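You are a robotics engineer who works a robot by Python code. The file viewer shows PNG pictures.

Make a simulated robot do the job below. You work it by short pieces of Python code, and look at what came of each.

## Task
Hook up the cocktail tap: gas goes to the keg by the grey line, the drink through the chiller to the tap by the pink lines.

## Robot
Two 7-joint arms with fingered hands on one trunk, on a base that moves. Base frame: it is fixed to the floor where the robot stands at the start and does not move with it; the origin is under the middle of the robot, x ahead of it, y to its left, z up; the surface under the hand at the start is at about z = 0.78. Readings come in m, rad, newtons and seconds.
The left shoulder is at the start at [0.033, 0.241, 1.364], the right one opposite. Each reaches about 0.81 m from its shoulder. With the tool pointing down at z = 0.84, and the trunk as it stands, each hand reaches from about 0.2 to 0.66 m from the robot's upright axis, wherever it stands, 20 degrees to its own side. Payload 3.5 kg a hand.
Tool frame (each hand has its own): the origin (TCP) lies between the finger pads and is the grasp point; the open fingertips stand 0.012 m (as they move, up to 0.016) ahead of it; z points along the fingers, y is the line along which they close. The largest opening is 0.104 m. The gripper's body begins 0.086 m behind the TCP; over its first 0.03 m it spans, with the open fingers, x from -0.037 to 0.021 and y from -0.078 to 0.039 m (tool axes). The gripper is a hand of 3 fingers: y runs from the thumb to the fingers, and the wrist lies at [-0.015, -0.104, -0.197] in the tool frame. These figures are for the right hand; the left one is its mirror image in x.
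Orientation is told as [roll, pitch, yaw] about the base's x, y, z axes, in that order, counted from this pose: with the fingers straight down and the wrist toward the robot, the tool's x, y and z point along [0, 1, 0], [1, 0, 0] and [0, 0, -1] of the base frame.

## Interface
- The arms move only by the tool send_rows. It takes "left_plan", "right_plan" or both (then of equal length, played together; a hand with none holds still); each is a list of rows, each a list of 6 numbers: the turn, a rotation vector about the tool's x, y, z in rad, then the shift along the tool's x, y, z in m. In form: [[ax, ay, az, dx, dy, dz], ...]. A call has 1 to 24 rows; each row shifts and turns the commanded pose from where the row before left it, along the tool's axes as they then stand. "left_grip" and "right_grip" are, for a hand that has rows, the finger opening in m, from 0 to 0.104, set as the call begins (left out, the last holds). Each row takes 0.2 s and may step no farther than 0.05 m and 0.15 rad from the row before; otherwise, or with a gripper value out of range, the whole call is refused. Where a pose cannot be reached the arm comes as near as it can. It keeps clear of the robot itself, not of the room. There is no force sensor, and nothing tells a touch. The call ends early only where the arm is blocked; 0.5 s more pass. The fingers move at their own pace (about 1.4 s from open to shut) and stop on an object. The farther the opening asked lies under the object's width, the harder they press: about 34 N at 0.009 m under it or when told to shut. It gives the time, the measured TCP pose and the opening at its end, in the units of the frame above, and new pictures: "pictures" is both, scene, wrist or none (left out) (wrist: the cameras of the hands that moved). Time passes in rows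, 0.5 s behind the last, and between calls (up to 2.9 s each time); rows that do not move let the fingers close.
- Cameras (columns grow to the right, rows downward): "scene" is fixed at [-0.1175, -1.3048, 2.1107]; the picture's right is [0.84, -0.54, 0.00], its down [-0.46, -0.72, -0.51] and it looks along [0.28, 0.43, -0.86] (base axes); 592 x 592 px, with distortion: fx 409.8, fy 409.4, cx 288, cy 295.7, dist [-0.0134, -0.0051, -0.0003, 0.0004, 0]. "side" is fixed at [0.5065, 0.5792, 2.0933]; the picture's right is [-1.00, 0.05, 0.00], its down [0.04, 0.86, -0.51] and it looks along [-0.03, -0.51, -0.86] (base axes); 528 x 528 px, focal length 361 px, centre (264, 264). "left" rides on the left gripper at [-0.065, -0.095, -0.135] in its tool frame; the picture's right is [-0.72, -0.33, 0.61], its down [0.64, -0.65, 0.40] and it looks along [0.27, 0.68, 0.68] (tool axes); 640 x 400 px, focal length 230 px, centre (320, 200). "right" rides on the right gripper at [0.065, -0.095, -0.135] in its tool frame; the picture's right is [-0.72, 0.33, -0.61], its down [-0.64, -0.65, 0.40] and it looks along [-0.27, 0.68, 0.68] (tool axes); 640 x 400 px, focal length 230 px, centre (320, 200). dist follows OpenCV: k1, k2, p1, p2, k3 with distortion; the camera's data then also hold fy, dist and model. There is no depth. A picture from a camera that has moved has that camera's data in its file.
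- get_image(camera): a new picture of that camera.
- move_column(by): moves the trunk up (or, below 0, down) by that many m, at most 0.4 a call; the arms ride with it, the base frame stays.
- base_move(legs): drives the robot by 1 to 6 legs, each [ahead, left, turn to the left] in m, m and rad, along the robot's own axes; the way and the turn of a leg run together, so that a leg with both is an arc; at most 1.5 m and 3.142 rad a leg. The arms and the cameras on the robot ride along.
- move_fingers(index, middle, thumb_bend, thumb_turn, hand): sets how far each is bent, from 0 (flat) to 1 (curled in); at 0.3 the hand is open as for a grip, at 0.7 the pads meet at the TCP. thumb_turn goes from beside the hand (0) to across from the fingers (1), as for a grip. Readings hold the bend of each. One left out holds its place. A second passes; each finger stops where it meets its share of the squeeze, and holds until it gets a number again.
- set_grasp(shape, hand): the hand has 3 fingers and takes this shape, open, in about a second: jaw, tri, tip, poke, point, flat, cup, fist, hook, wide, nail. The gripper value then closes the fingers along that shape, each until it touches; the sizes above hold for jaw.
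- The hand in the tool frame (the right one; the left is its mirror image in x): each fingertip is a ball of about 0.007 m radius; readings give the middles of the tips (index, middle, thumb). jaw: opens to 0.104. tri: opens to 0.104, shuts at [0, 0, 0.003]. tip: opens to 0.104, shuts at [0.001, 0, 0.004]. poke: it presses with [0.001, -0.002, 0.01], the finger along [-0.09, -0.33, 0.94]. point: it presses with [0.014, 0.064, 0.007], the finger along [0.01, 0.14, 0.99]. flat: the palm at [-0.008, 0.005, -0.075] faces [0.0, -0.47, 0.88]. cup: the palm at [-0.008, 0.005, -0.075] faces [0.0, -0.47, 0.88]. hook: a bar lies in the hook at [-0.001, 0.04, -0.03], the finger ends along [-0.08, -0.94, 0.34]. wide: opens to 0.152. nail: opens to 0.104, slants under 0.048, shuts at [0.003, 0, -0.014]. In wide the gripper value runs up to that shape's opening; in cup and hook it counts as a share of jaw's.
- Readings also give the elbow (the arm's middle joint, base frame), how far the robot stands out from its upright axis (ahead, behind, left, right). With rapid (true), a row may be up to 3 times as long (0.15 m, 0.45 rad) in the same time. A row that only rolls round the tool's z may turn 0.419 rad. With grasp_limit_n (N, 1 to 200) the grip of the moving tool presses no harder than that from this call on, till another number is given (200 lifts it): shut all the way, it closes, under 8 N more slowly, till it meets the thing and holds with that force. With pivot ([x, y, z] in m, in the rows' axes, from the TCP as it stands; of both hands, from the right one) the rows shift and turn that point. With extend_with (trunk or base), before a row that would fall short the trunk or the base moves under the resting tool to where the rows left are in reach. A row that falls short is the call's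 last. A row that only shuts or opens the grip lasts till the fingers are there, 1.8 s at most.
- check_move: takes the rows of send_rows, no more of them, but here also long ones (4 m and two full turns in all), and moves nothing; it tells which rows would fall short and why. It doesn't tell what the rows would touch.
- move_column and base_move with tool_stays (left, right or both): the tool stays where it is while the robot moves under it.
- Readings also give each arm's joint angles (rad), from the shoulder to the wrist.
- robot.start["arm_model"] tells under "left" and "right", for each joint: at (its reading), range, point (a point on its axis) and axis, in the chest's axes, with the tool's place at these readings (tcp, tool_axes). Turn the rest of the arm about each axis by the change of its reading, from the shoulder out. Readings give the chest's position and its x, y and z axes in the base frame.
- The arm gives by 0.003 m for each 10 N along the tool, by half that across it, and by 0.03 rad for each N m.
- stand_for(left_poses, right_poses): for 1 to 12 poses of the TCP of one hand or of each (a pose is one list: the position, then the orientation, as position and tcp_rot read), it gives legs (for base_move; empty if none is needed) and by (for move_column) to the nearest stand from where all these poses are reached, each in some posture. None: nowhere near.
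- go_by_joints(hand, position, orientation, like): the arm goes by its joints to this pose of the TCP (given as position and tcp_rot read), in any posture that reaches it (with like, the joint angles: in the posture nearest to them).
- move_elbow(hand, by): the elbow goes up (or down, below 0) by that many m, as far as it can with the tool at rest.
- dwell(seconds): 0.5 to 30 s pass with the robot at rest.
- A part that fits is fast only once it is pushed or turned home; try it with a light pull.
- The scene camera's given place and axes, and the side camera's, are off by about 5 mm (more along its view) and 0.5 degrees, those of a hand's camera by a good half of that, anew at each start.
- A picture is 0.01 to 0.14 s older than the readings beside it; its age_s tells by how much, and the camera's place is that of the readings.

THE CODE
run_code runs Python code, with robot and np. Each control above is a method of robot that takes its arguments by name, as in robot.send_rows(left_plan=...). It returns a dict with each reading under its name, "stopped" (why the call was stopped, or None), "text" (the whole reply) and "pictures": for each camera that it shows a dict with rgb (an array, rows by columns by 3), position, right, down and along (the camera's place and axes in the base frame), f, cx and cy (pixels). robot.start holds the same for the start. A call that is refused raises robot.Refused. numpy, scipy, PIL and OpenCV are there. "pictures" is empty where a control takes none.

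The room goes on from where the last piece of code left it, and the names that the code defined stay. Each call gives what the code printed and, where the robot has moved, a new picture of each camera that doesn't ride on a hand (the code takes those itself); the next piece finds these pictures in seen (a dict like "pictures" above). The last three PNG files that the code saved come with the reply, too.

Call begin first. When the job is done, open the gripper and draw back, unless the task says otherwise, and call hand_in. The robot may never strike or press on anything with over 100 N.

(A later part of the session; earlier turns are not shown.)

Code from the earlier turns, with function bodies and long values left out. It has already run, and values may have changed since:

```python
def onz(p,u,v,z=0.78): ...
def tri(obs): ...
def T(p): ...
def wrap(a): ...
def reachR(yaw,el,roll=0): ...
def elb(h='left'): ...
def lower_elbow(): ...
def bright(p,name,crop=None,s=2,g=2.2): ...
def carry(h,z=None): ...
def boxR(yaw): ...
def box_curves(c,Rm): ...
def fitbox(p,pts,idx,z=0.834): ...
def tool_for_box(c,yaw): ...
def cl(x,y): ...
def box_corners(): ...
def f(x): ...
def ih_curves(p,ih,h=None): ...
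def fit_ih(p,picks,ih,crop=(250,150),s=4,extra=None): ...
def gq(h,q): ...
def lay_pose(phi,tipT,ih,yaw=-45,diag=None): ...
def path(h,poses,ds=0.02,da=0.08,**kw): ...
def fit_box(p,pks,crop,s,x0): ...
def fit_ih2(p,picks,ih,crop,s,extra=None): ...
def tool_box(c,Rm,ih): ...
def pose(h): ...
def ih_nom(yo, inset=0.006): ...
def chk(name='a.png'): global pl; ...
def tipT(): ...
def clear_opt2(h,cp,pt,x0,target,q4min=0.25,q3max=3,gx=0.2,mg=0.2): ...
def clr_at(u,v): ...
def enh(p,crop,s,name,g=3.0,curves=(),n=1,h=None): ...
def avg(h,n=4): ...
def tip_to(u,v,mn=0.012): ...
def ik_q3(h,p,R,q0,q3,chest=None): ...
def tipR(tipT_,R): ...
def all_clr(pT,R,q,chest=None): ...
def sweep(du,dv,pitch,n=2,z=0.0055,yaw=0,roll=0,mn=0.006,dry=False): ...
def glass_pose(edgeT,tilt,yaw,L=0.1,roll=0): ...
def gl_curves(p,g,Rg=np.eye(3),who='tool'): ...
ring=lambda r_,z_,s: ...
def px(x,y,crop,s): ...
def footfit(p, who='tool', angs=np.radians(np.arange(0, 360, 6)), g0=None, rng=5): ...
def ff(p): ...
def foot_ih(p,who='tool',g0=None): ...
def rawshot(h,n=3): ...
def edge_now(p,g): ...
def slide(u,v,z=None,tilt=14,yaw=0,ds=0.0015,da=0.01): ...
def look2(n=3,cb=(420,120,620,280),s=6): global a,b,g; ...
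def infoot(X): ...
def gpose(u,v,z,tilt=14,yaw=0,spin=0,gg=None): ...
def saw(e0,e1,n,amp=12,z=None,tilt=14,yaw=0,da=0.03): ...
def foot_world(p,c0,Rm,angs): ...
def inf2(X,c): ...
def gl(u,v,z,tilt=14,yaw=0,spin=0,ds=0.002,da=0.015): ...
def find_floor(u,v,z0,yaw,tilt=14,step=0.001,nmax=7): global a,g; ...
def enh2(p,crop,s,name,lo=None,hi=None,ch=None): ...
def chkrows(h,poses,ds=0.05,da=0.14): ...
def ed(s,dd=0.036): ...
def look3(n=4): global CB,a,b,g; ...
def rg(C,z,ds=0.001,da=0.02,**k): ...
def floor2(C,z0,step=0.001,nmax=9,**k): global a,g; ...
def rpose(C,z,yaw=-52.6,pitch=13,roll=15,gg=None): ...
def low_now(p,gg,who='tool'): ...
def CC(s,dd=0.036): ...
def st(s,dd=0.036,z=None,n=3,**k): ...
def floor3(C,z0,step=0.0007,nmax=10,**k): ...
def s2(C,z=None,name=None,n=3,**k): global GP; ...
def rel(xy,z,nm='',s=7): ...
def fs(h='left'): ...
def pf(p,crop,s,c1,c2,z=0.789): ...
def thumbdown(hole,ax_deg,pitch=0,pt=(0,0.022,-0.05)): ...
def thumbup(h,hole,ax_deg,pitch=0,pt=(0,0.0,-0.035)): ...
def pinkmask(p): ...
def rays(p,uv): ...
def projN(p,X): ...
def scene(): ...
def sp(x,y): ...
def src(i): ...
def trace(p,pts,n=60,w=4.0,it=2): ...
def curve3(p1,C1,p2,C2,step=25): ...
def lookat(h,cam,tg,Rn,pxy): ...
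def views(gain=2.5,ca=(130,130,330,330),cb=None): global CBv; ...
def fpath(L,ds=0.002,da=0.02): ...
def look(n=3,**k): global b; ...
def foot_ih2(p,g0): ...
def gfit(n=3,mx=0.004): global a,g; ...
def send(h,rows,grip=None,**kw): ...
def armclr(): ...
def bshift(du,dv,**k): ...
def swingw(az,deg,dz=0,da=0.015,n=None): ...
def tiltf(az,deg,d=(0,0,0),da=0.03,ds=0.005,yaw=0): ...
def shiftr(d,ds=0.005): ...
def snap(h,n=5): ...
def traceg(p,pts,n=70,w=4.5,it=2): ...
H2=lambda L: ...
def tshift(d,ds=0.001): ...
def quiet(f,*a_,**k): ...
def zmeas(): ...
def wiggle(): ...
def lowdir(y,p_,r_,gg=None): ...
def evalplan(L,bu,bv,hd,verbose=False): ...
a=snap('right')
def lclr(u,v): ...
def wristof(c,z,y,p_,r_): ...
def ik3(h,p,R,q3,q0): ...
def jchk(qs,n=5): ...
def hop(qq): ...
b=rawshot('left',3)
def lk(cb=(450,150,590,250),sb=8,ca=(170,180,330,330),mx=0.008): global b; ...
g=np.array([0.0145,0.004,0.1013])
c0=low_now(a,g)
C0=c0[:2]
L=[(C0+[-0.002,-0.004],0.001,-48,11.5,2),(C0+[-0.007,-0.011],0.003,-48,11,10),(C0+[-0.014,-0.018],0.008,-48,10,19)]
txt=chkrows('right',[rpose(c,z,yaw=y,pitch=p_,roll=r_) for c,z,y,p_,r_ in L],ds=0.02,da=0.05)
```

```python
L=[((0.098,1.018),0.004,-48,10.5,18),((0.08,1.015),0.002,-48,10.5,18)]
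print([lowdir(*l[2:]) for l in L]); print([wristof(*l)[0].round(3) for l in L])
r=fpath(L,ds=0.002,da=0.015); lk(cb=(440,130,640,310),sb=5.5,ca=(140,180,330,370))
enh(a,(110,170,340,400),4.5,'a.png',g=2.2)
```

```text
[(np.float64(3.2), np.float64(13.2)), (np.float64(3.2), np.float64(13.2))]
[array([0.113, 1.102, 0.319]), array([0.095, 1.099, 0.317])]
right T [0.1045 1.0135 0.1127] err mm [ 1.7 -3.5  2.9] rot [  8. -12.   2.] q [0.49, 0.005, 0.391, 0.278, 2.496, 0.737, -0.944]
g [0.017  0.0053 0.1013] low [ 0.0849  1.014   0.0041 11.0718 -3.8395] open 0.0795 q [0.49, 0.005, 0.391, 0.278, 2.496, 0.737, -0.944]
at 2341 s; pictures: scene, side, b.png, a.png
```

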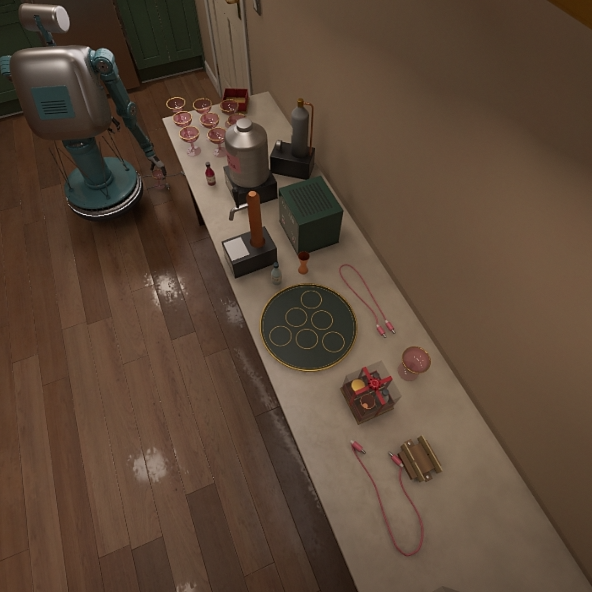

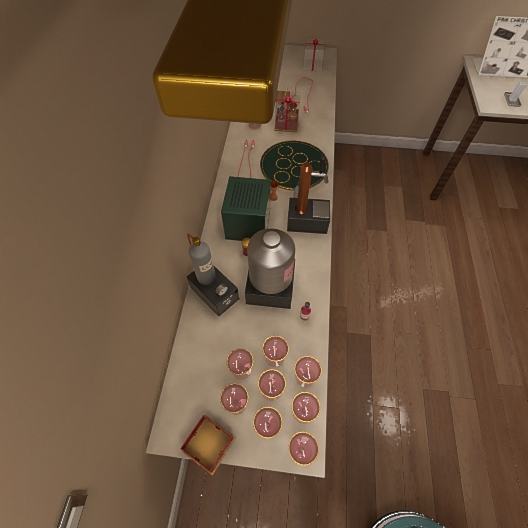

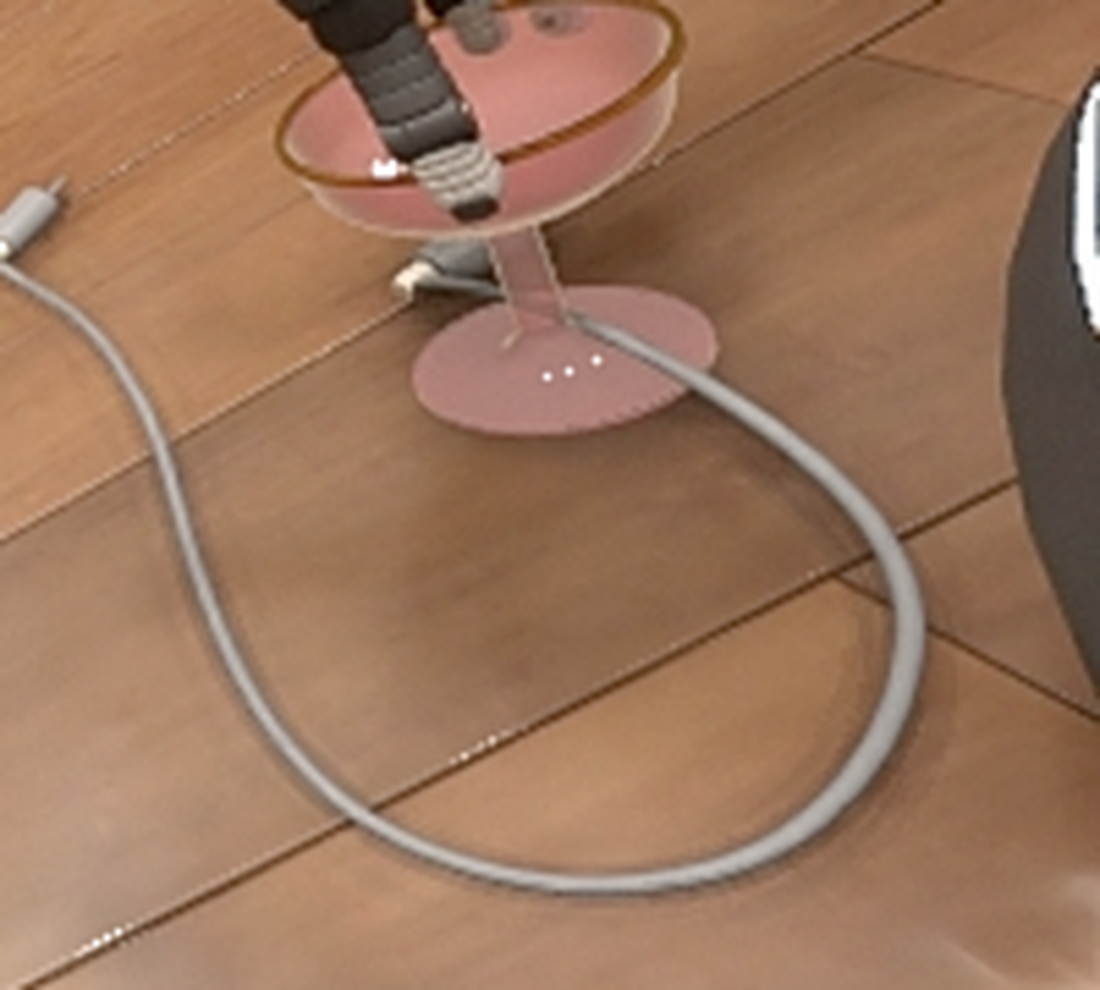

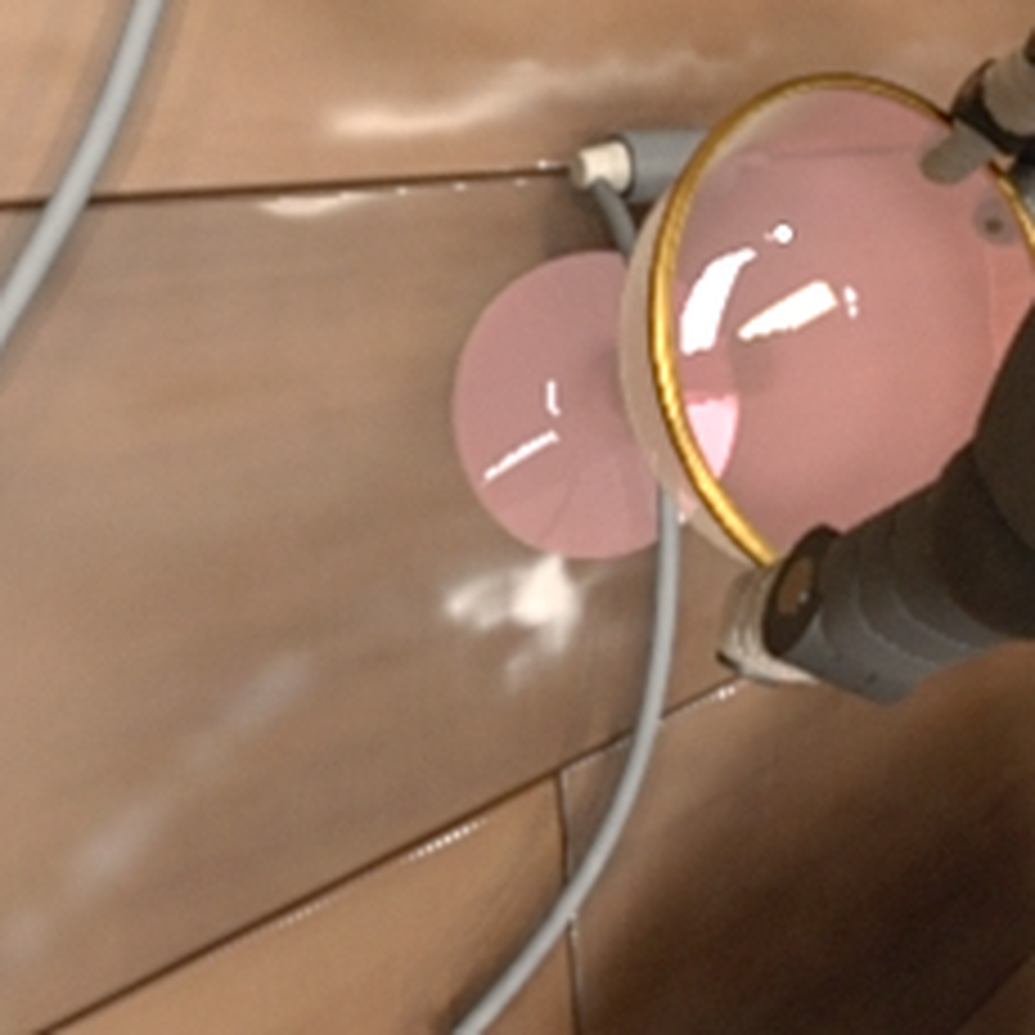

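```python
cb=(440,130,640,310); ca=(110,170,340,400)
Bs=traceg(b,[px(x,y,cb,5.5) for x,y in [(590,325),(700,382),(800,455),(870,525),(908,620),(880,740),(800,830),(680,878),(560,882),(440,853),(330,795),(240,680),(190,550)]],n=90,w=3)
As=traceg(a,[px(x,y,ca,4.5) for x,y in [(668,500),(664,620),(645,740),(600,860),(530,960),(470,1025)]],n=40,w=3.5)
print(curve3(b,Bs,a,As,10).round(4)[:14])
print(np.array([T(onz(b,*q,0.004)) for q in Bs[::25]]).round(3))
print('boot',T(tri([(a,*px(603,168,ca,4.5)),(b,*px(412,277,cb,5.5))])[0]))
```

```text
[[  0.0593   1.0316   0.0594   0.0625   0.1082  53.    ]
 [  0.0637   1.0173   0.0384   0.262    0.0681   9.    ]
 [  0.0605   1.011    0.0284   0.4923   0.0454   8.    ]
 [  0.0573   1.0049   0.018    0.322    0.0696   7.    ]
 [  0.0472   1.0068   0.019    0.0268   0.0816  39.    ]
 [  0.0363   1.0101   0.0216   0.0148   0.0994  76.    ]
 [  0.0274   1.0116   0.021    0.0381   0.1338 104.    ]
 [  0.019    1.0131   0.0196   0.0293   0.1788 130.    ]
 [  0.0104   1.0155   0.0188   0.0677   0.2395 159.    ]
 [  0.0021   1.0188   0.0178   0.0885   0.3135 189.    ]
 [ -0.0058   1.0228   0.0164   0.0483   0.4094 220.    ]
 [ -0.0136   1.0282   0.0152   0.0841   0.4959 255.    ]
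 [ -0.0209   1.0346   0.0138   0.1177   0.5844 293.    ]
 [ -0.0273   1.0417   0.0118   0.0601   0.6675 332.    ]]
[[ 0.097  0.994  0.004]
 [ 0.071  0.995  0.004]
 [ 0.046  0.998  0.004]
 [ 0.022  1.004  0.004]
 [-0.     1.015  0.004]
 [-0.021  1.033  0.004]
 [-0.036  1.056  0.004]
 [-0.045  1.079  0.004]
 [-0.048  1.1    0.004]
 [-0.046  1.119  0.004]
 [-0.039  1.135  0.004]
 [-0.027  1.148  0.004]
 [-0.011  1.157  0.004]
 [ 0.01   1.161  0.004]
 [ 0.035  1.158  0.004]
 [ 0.065  1.148  0.004]]
boot [0.1401 1.0136 0.014 ]
at 2341 s; pictures: none, as the robot has not moved
```

```python
bshift(-0.045,-0.001)
lk(cb=(400,110,640,310),sb=4.6); enh(a,(110,150,340,400),4.3,'a.png',g=2.2)
```

```text
base [-0.2881  0.9283] 73.2 None
g [0.0171 0.0056 0.1013] low [ 0.0406  1.0129  0.0038 10.8921 -3.5588] open 0.0796 q [0.49, 0.005, 0.391, 0.278, 2.494, 0.737, -0.944]
at 2342 s; pictures: scene, side, b.png, a.png
```

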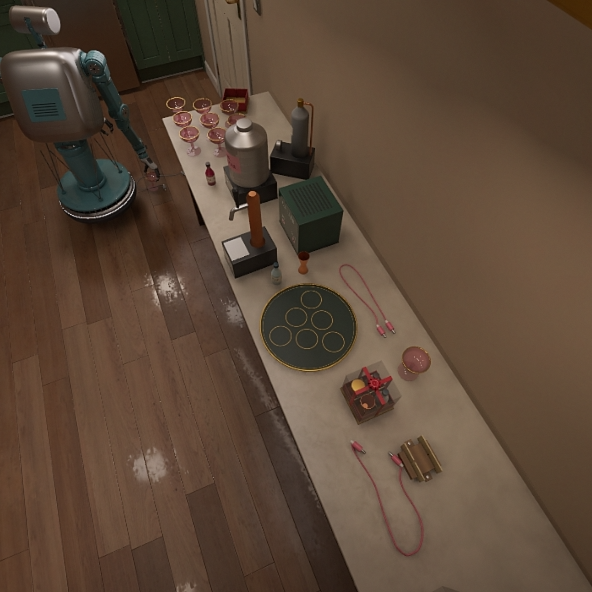

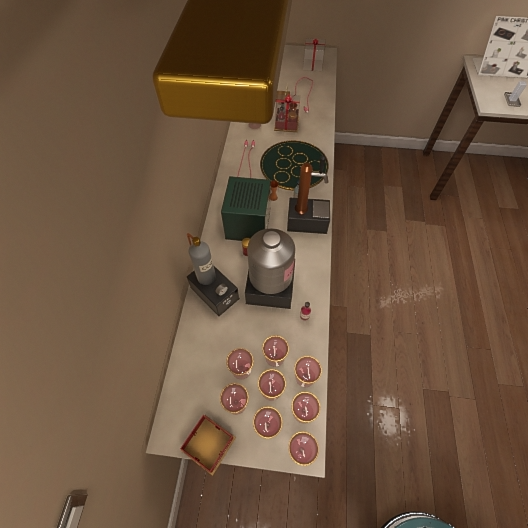

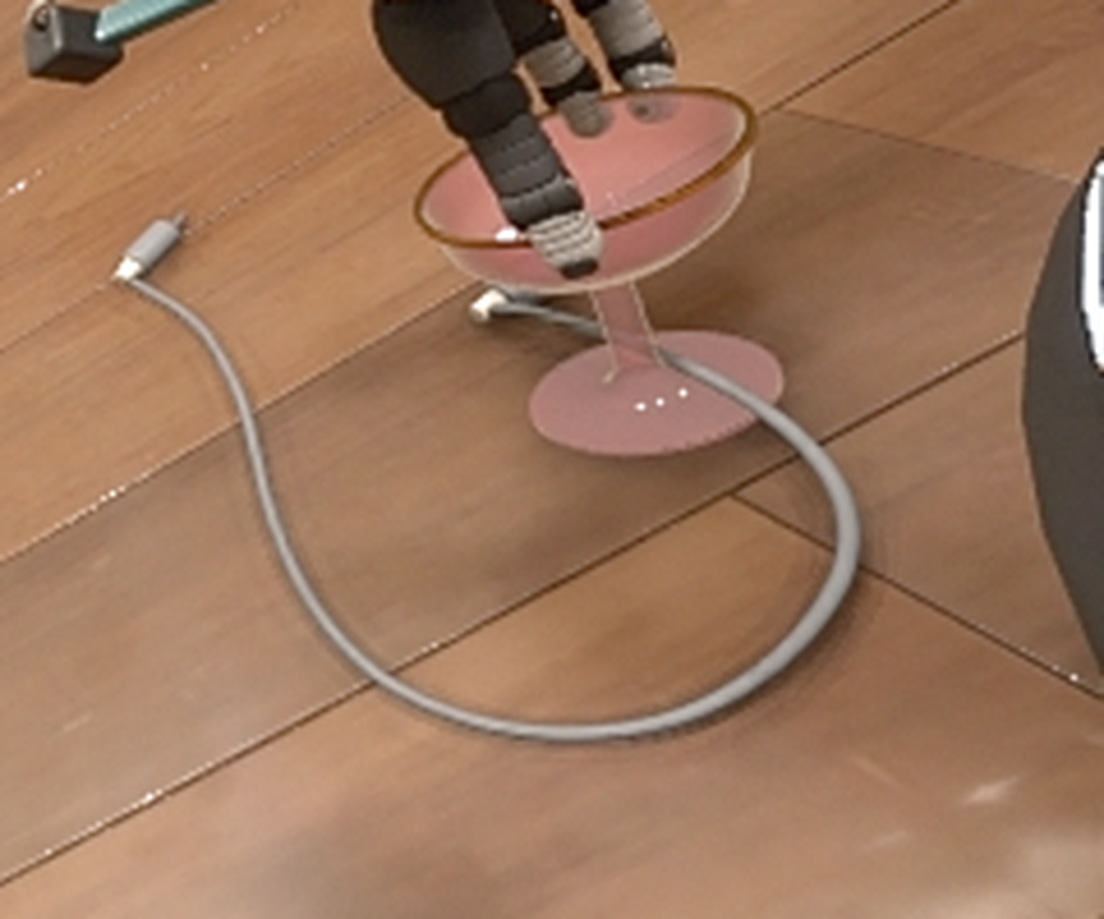

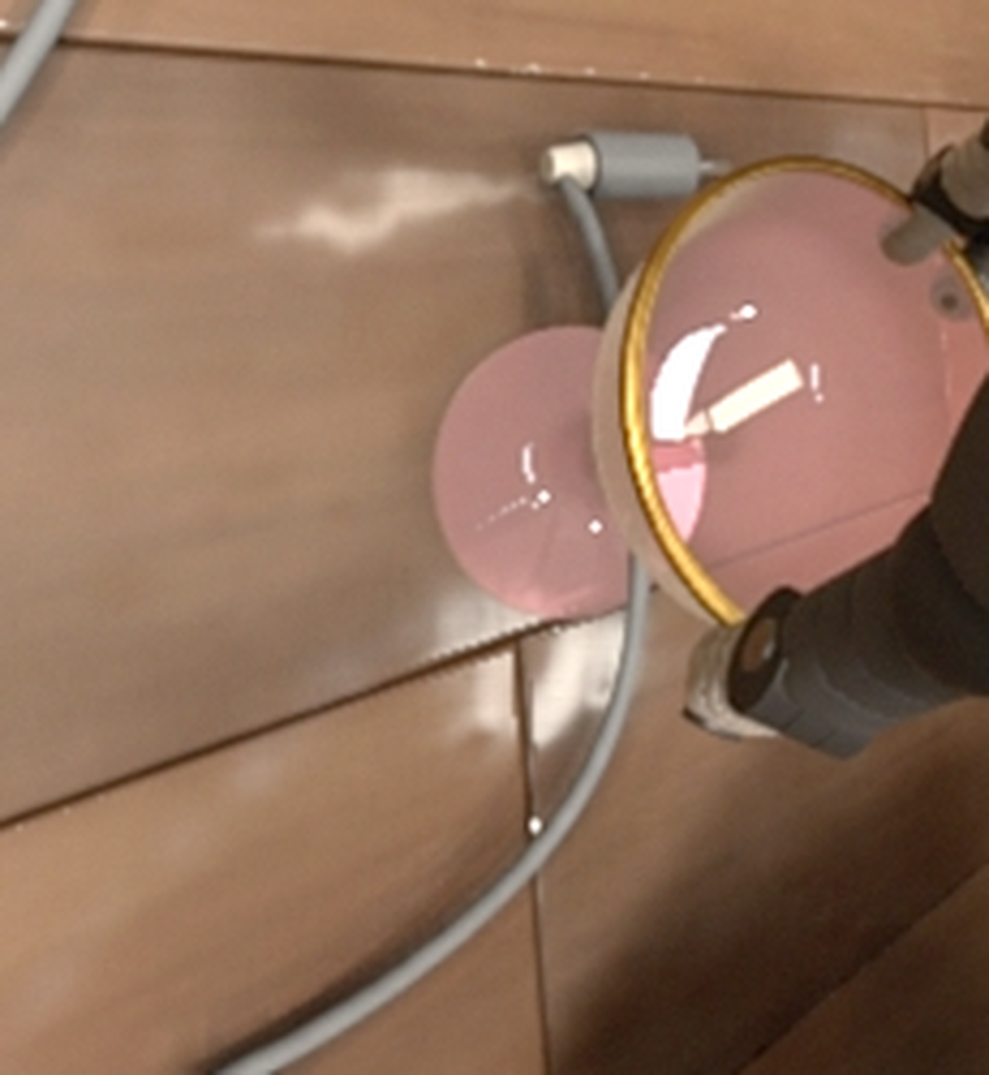

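```python
ca=(110,150,340,400)
for q,z in [((600,270),0.012),((640,560),0.019),((630,660),0.02),((590,780),0.019),((530,865),0.016),((430,960),0.012),((300,1045),0.006)]: print(T(onz(a,*px(*q,ca,4.3),z)).round(3))
print('boot',T(onz(a,*px(567,162,ca,4.3),0.011)).round(3))
bshift(-0.045,0.011)
lk(cb=(400,110,640,310),sb=4.6); enh(a,(80,120,340,400),4,'a.png',g=2.2)
```

```text
[0.09  1.005 0.012]
[0.017 1.004 0.019]
[-0.006  1.01   0.02 ]
[-0.03   1.022  0.019]
[-0.043  1.036  0.016]
[-0.054  1.057  0.012]
[-0.059  1.08   0.006]
boot [0.118 1.012 0.011]
base [-0.3297  0.9354] 73.1 None
g [0.0158 0.0057 0.1013] low [-0.0038  1.0228  0.004  11.3711 -0.8292] open 0.0789 q [0.49, 0.005, 0.391, 0.278, 2.494, 0.737, -0.944]
at 2343 s; pictures: scene, side, b.png, a.png
```

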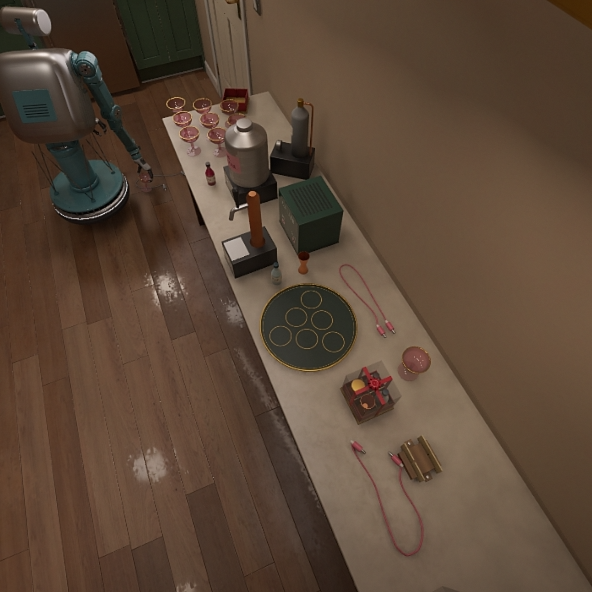

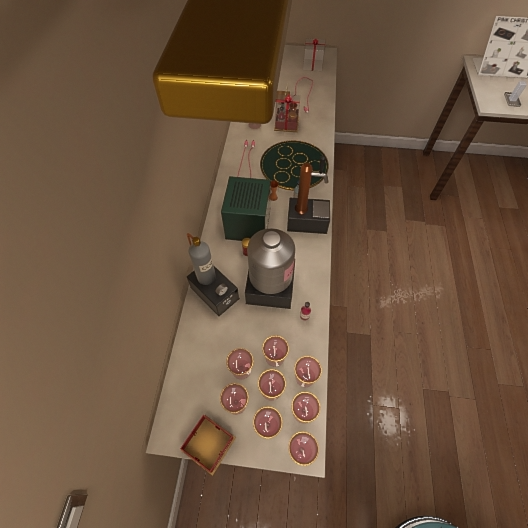

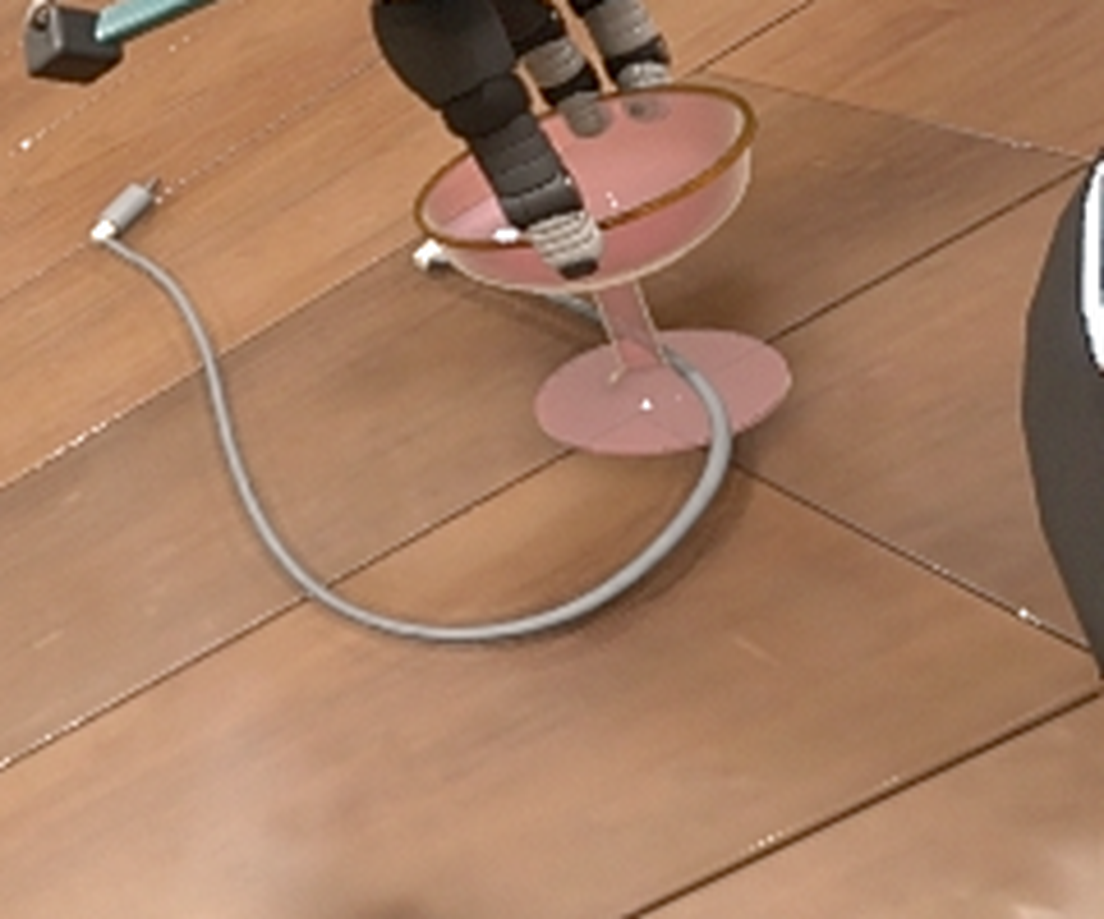

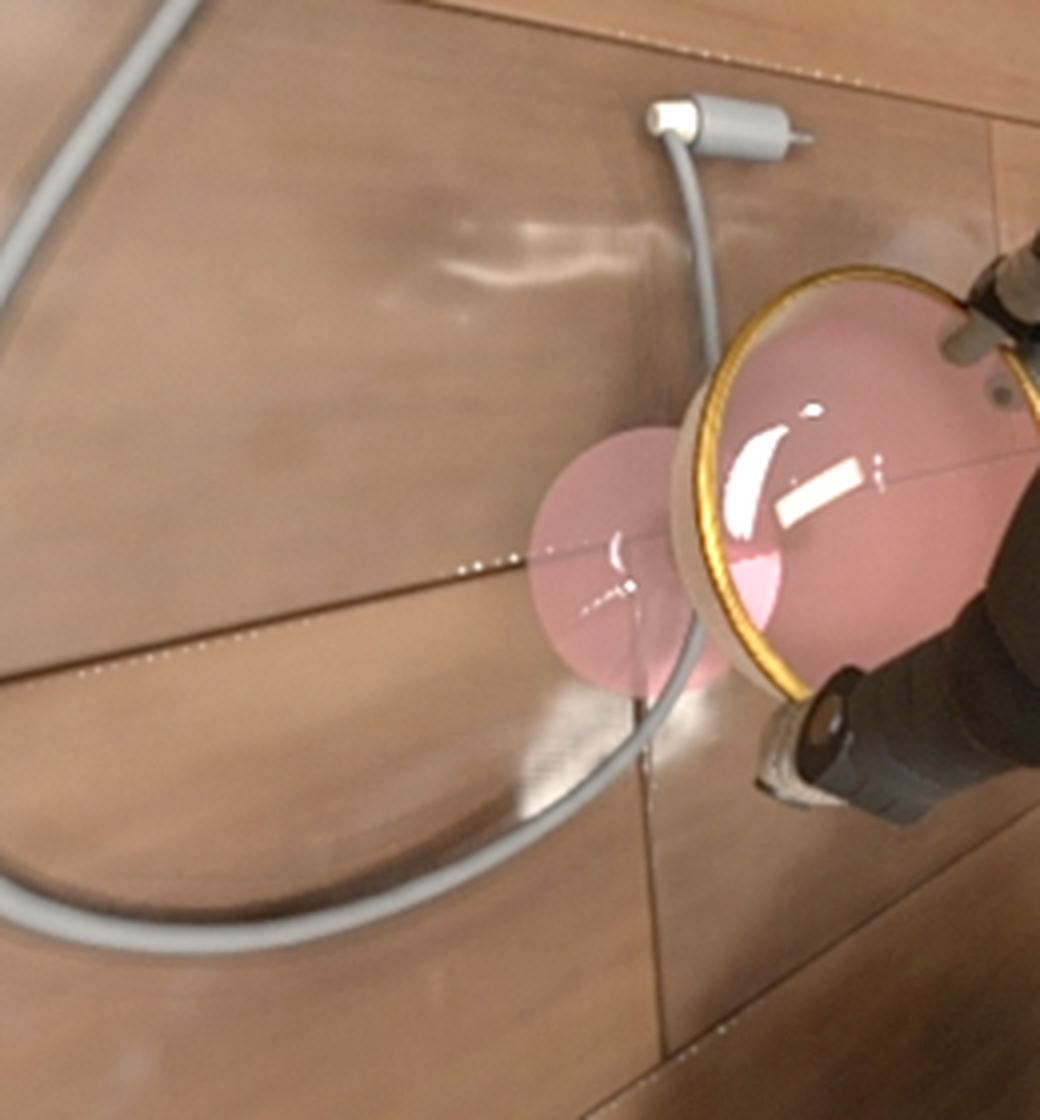

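```python
ca=(80,120,340,400)
for q,z in [((695,635),0.019),((665,705),0.02),((600,780),0.018),((520,845),0.015),((400,905),0.009),((270,935),0.004),((130,935),0.003),((5,895),0.003)]: print(T(onz(a,*px(*q,ca,4),z)).round(3))
print('boot',T(onz(a,*px(673,118,ca,4),0.011)).round(3))
bshift(-0.033,0.024)
lk(cb=(380,110,640,310),sb=4.2); enh(a,(60,100,340,400),3.6,'a.png',g=2.2)
```

```text
[-0.024  1.02   0.019]
[-0.038  1.031  0.02 ]
[-0.051  1.048  0.018]
[-0.059  1.066  0.015]
[-0.064  1.089  0.009]
[-0.061  1.111  0.004]
[-0.05   1.132  0.003]
[-0.035  1.147  0.003]
boot [0.118 1.011 0.011]
base [-0.3625  0.967 ] 72.8 None
g [0.0152 0.0056 0.1013] low [-0.0349  1.0463  0.0048 11.6193 -0.1293] open 0.0789 q [0.49, 0.005, 0.391, 0.278, 2.494, 0.737, -0.942]
at 2344 s; pictures: scene, side, b.png, a.png
```

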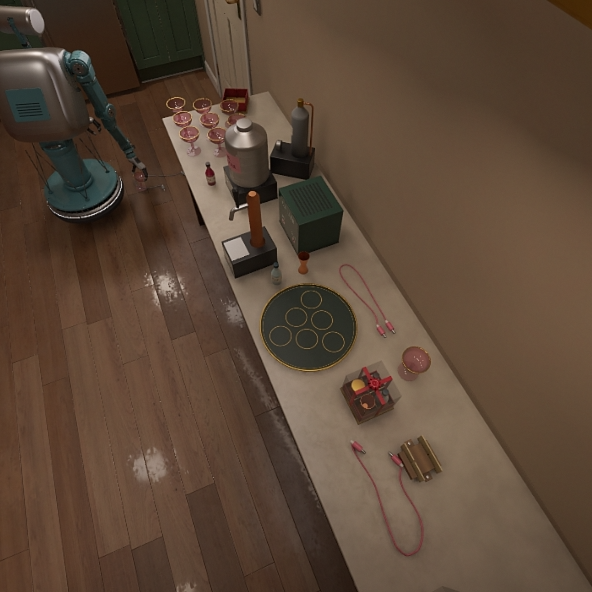

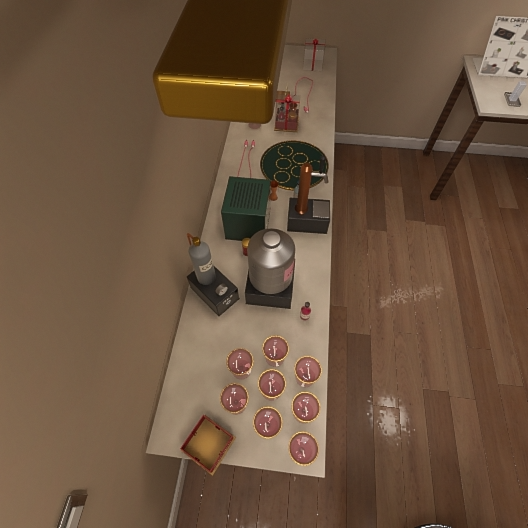

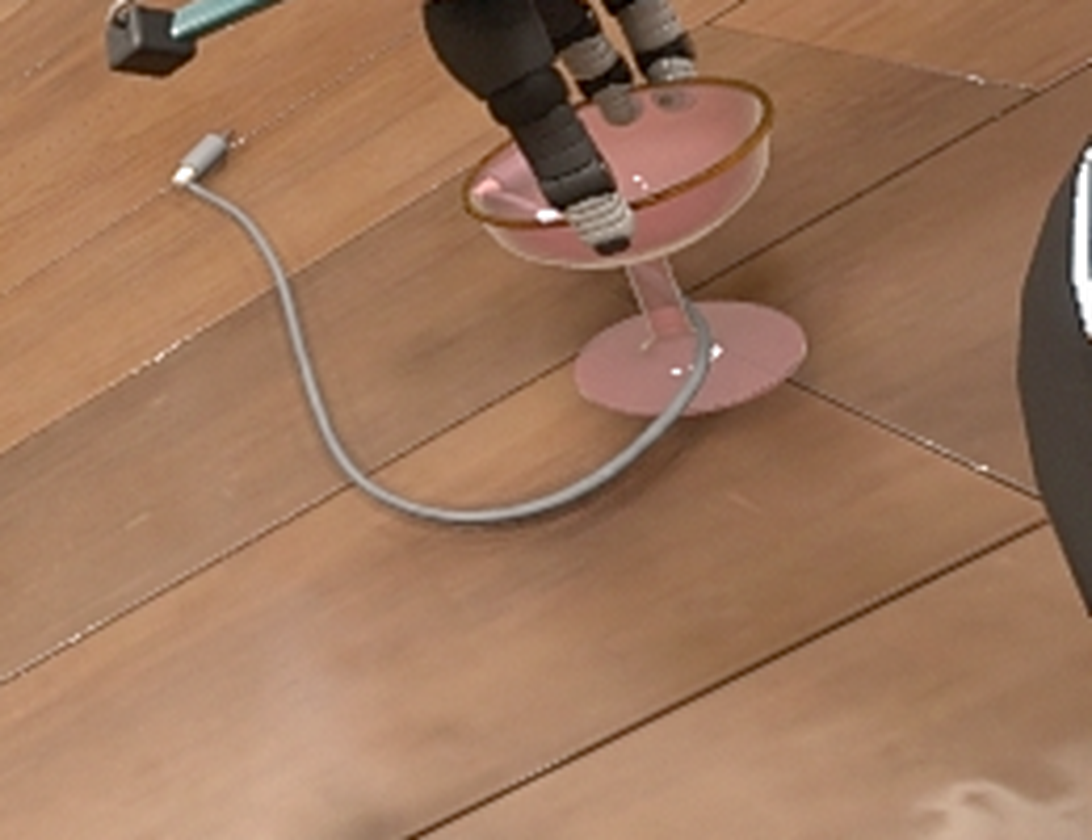

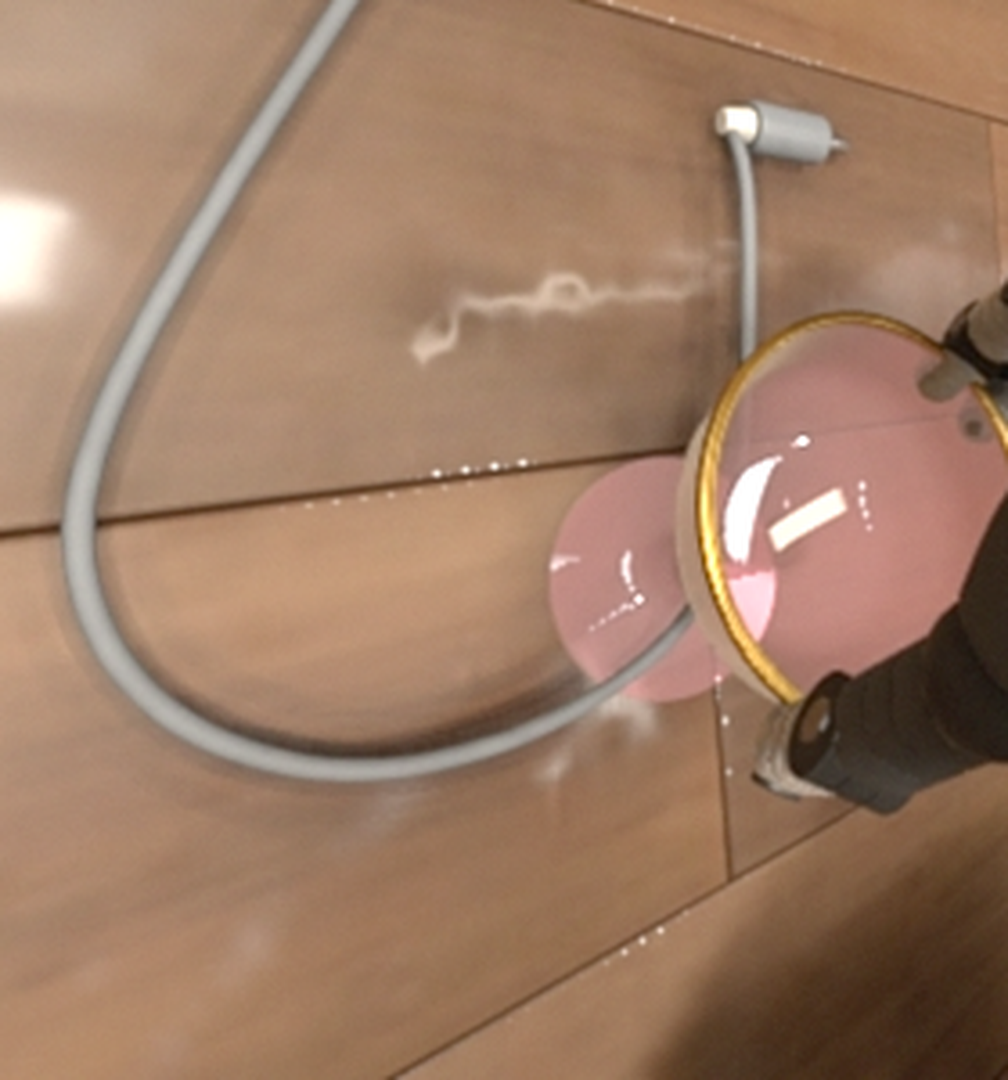

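```python
bshift(-0.020,0.040)
gfit(2,0.008); print(low_now(a,g)); enh(a,(60,100,340,400),3.6,'c.png',g=2.2)
bshift(-0.003,0.040)
lk(cb=(380,110,640,310),sb=4.2); enh(a,(60,60,360,400),3.2,'a.png',g=2.2)
```

```text
base [-0.3808  0.9985] 72.9 None
[-0.0562  1.0856  0.0046 11.8605 -0.8606]
base [-0.3863  1.044 ] 72.8 None
g [0.0152 0.0049 0.1013] low [-0.0588  1.1254  0.0045 11.9147 -1.3221] open 0.0764 q [0.49, 0.005, 0.391, 0.278, 2.494, 0.737, -0.944]
at 2346 s; pictures: scene, side, c.png, b.png, a.png
```

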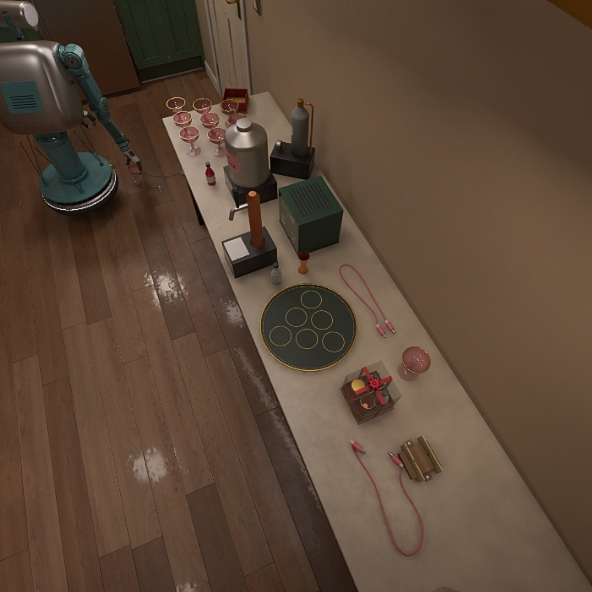

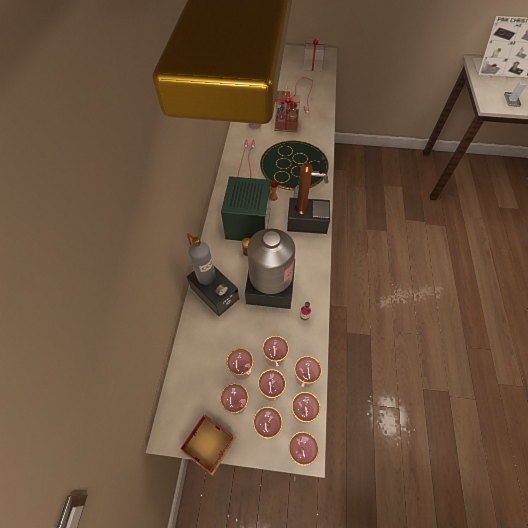

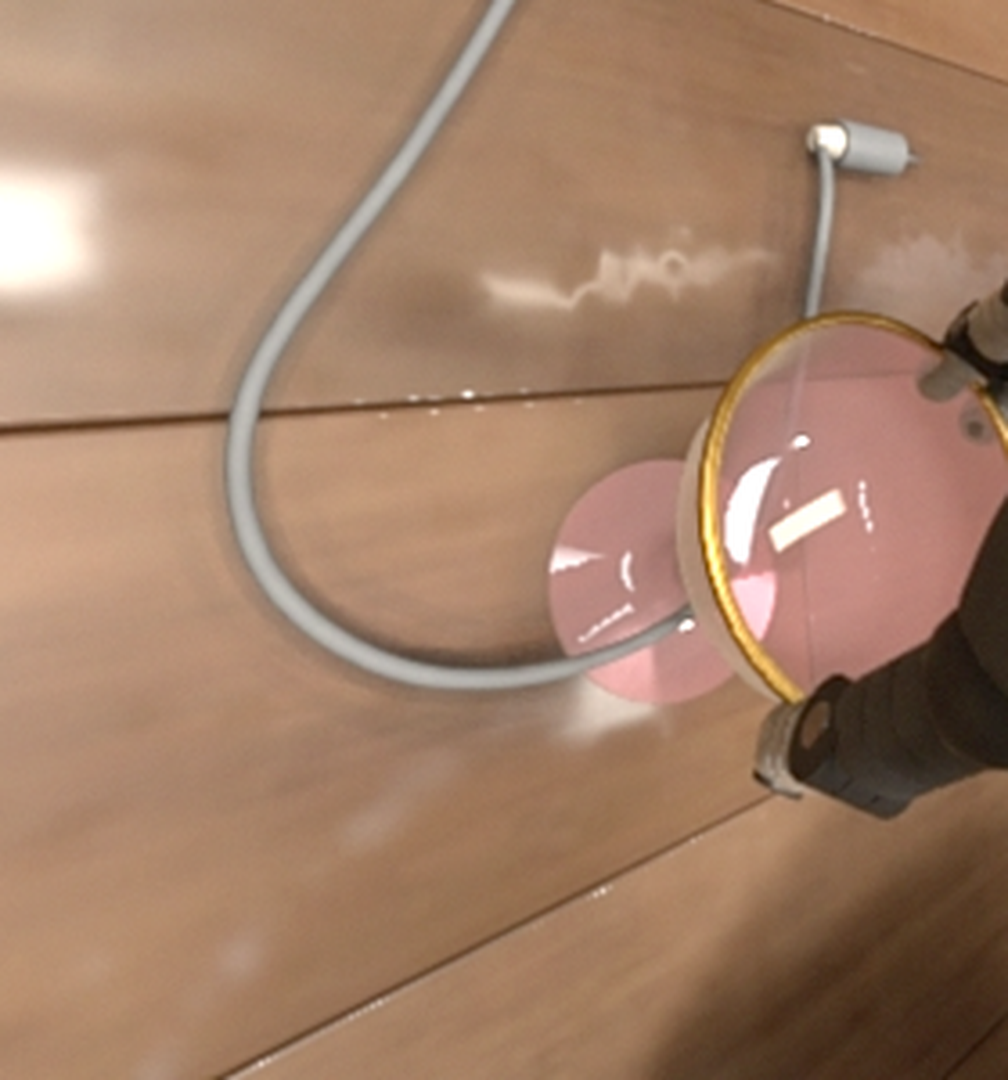

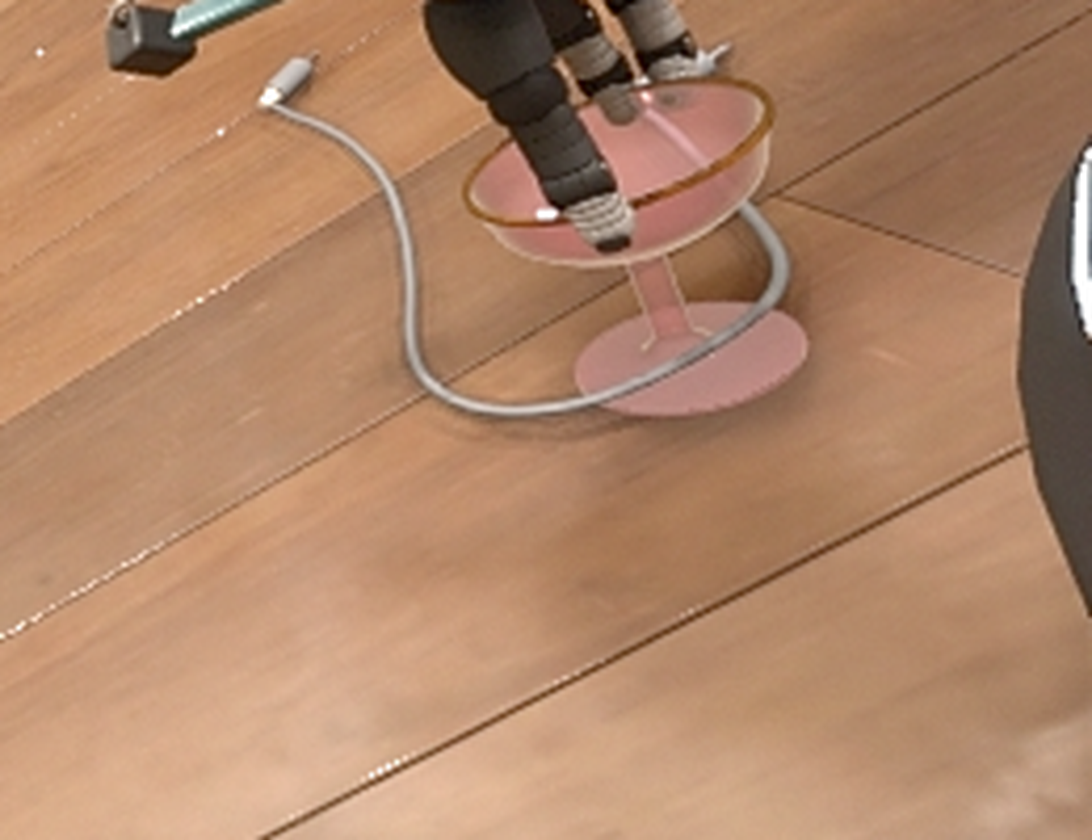

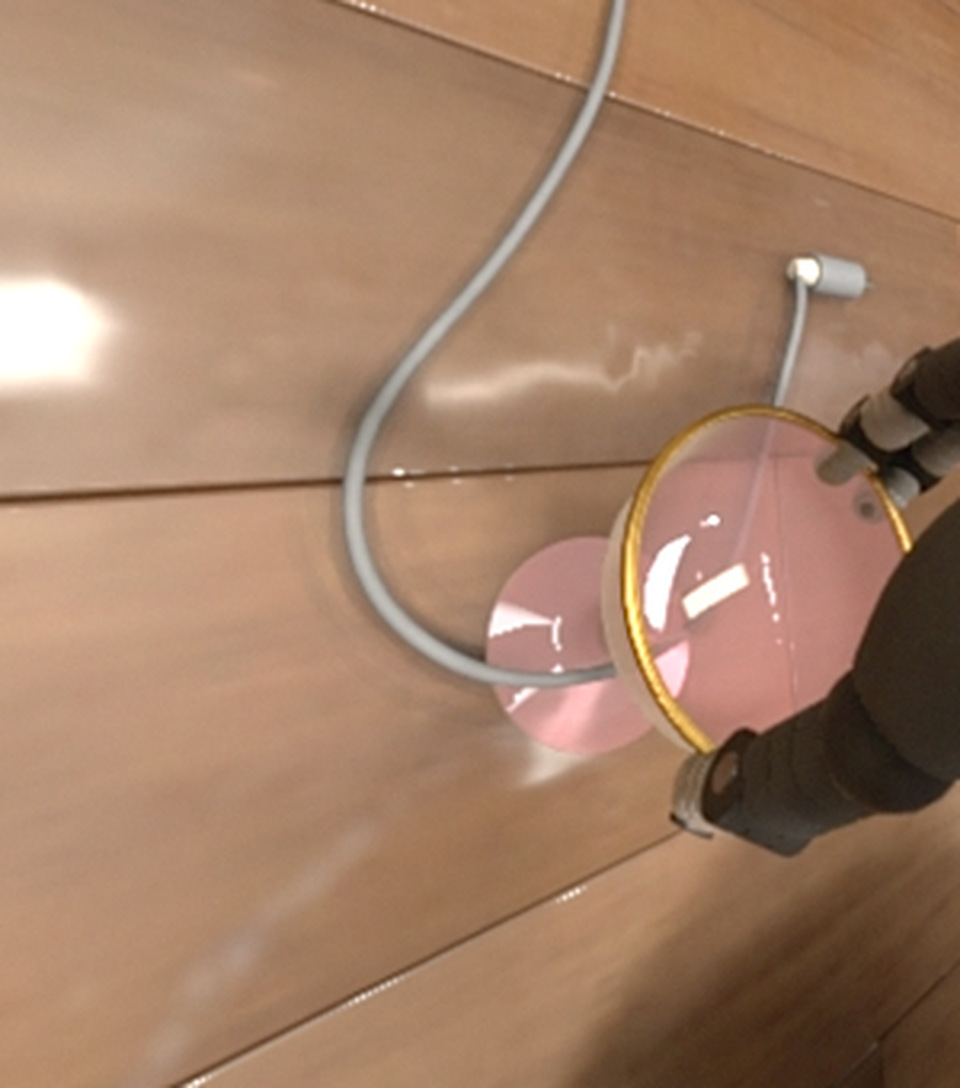

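```python
ca=(60,60,360,400)
for q,z in [((600,672),0.018),((540,679),0.018),((470,667),0.017),((400,620),0.014),((360,550),0.01),((357,460),0.005),((410,365),0.003)]: print(T(onz(a,*px(*q,ca,3.2),z)).round(3))
print('boot',T(onz(a,*px(803,270,ca,3.2),0.011)).round(3))
bshift(0.004,0.036)
bshift(0.016,0.022)
lk(cb=(380,80,640,290),sb=4.2); enh(a,(80,20,380,340),3.2,'a.png',g=2.2)
```

```text
[-0.067  1.128  0.018]
[-0.064  1.148  0.018]
[-0.055  1.168  0.017]
[-0.039  1.184  0.014]
[-0.018  1.192  0.01 ]
[0.007 1.19  0.005]
[0.034 1.174 0.003]
boot [0.085 1.01  0.011]
base [-0.3797  1.0749] 72.9 None
base [-0.3658  1.1013] 72.9 None
g [0.0143 0.0048 0.1013] low [-0.04    1.1848  0.0049 12.3207  0.0965] open 0.0773 q [0.482, 0.002, 0.394, 0.298, 2.499, 0.745, -0.955]
at 2349 s; pictures: scene, side, b.png, a.png
```

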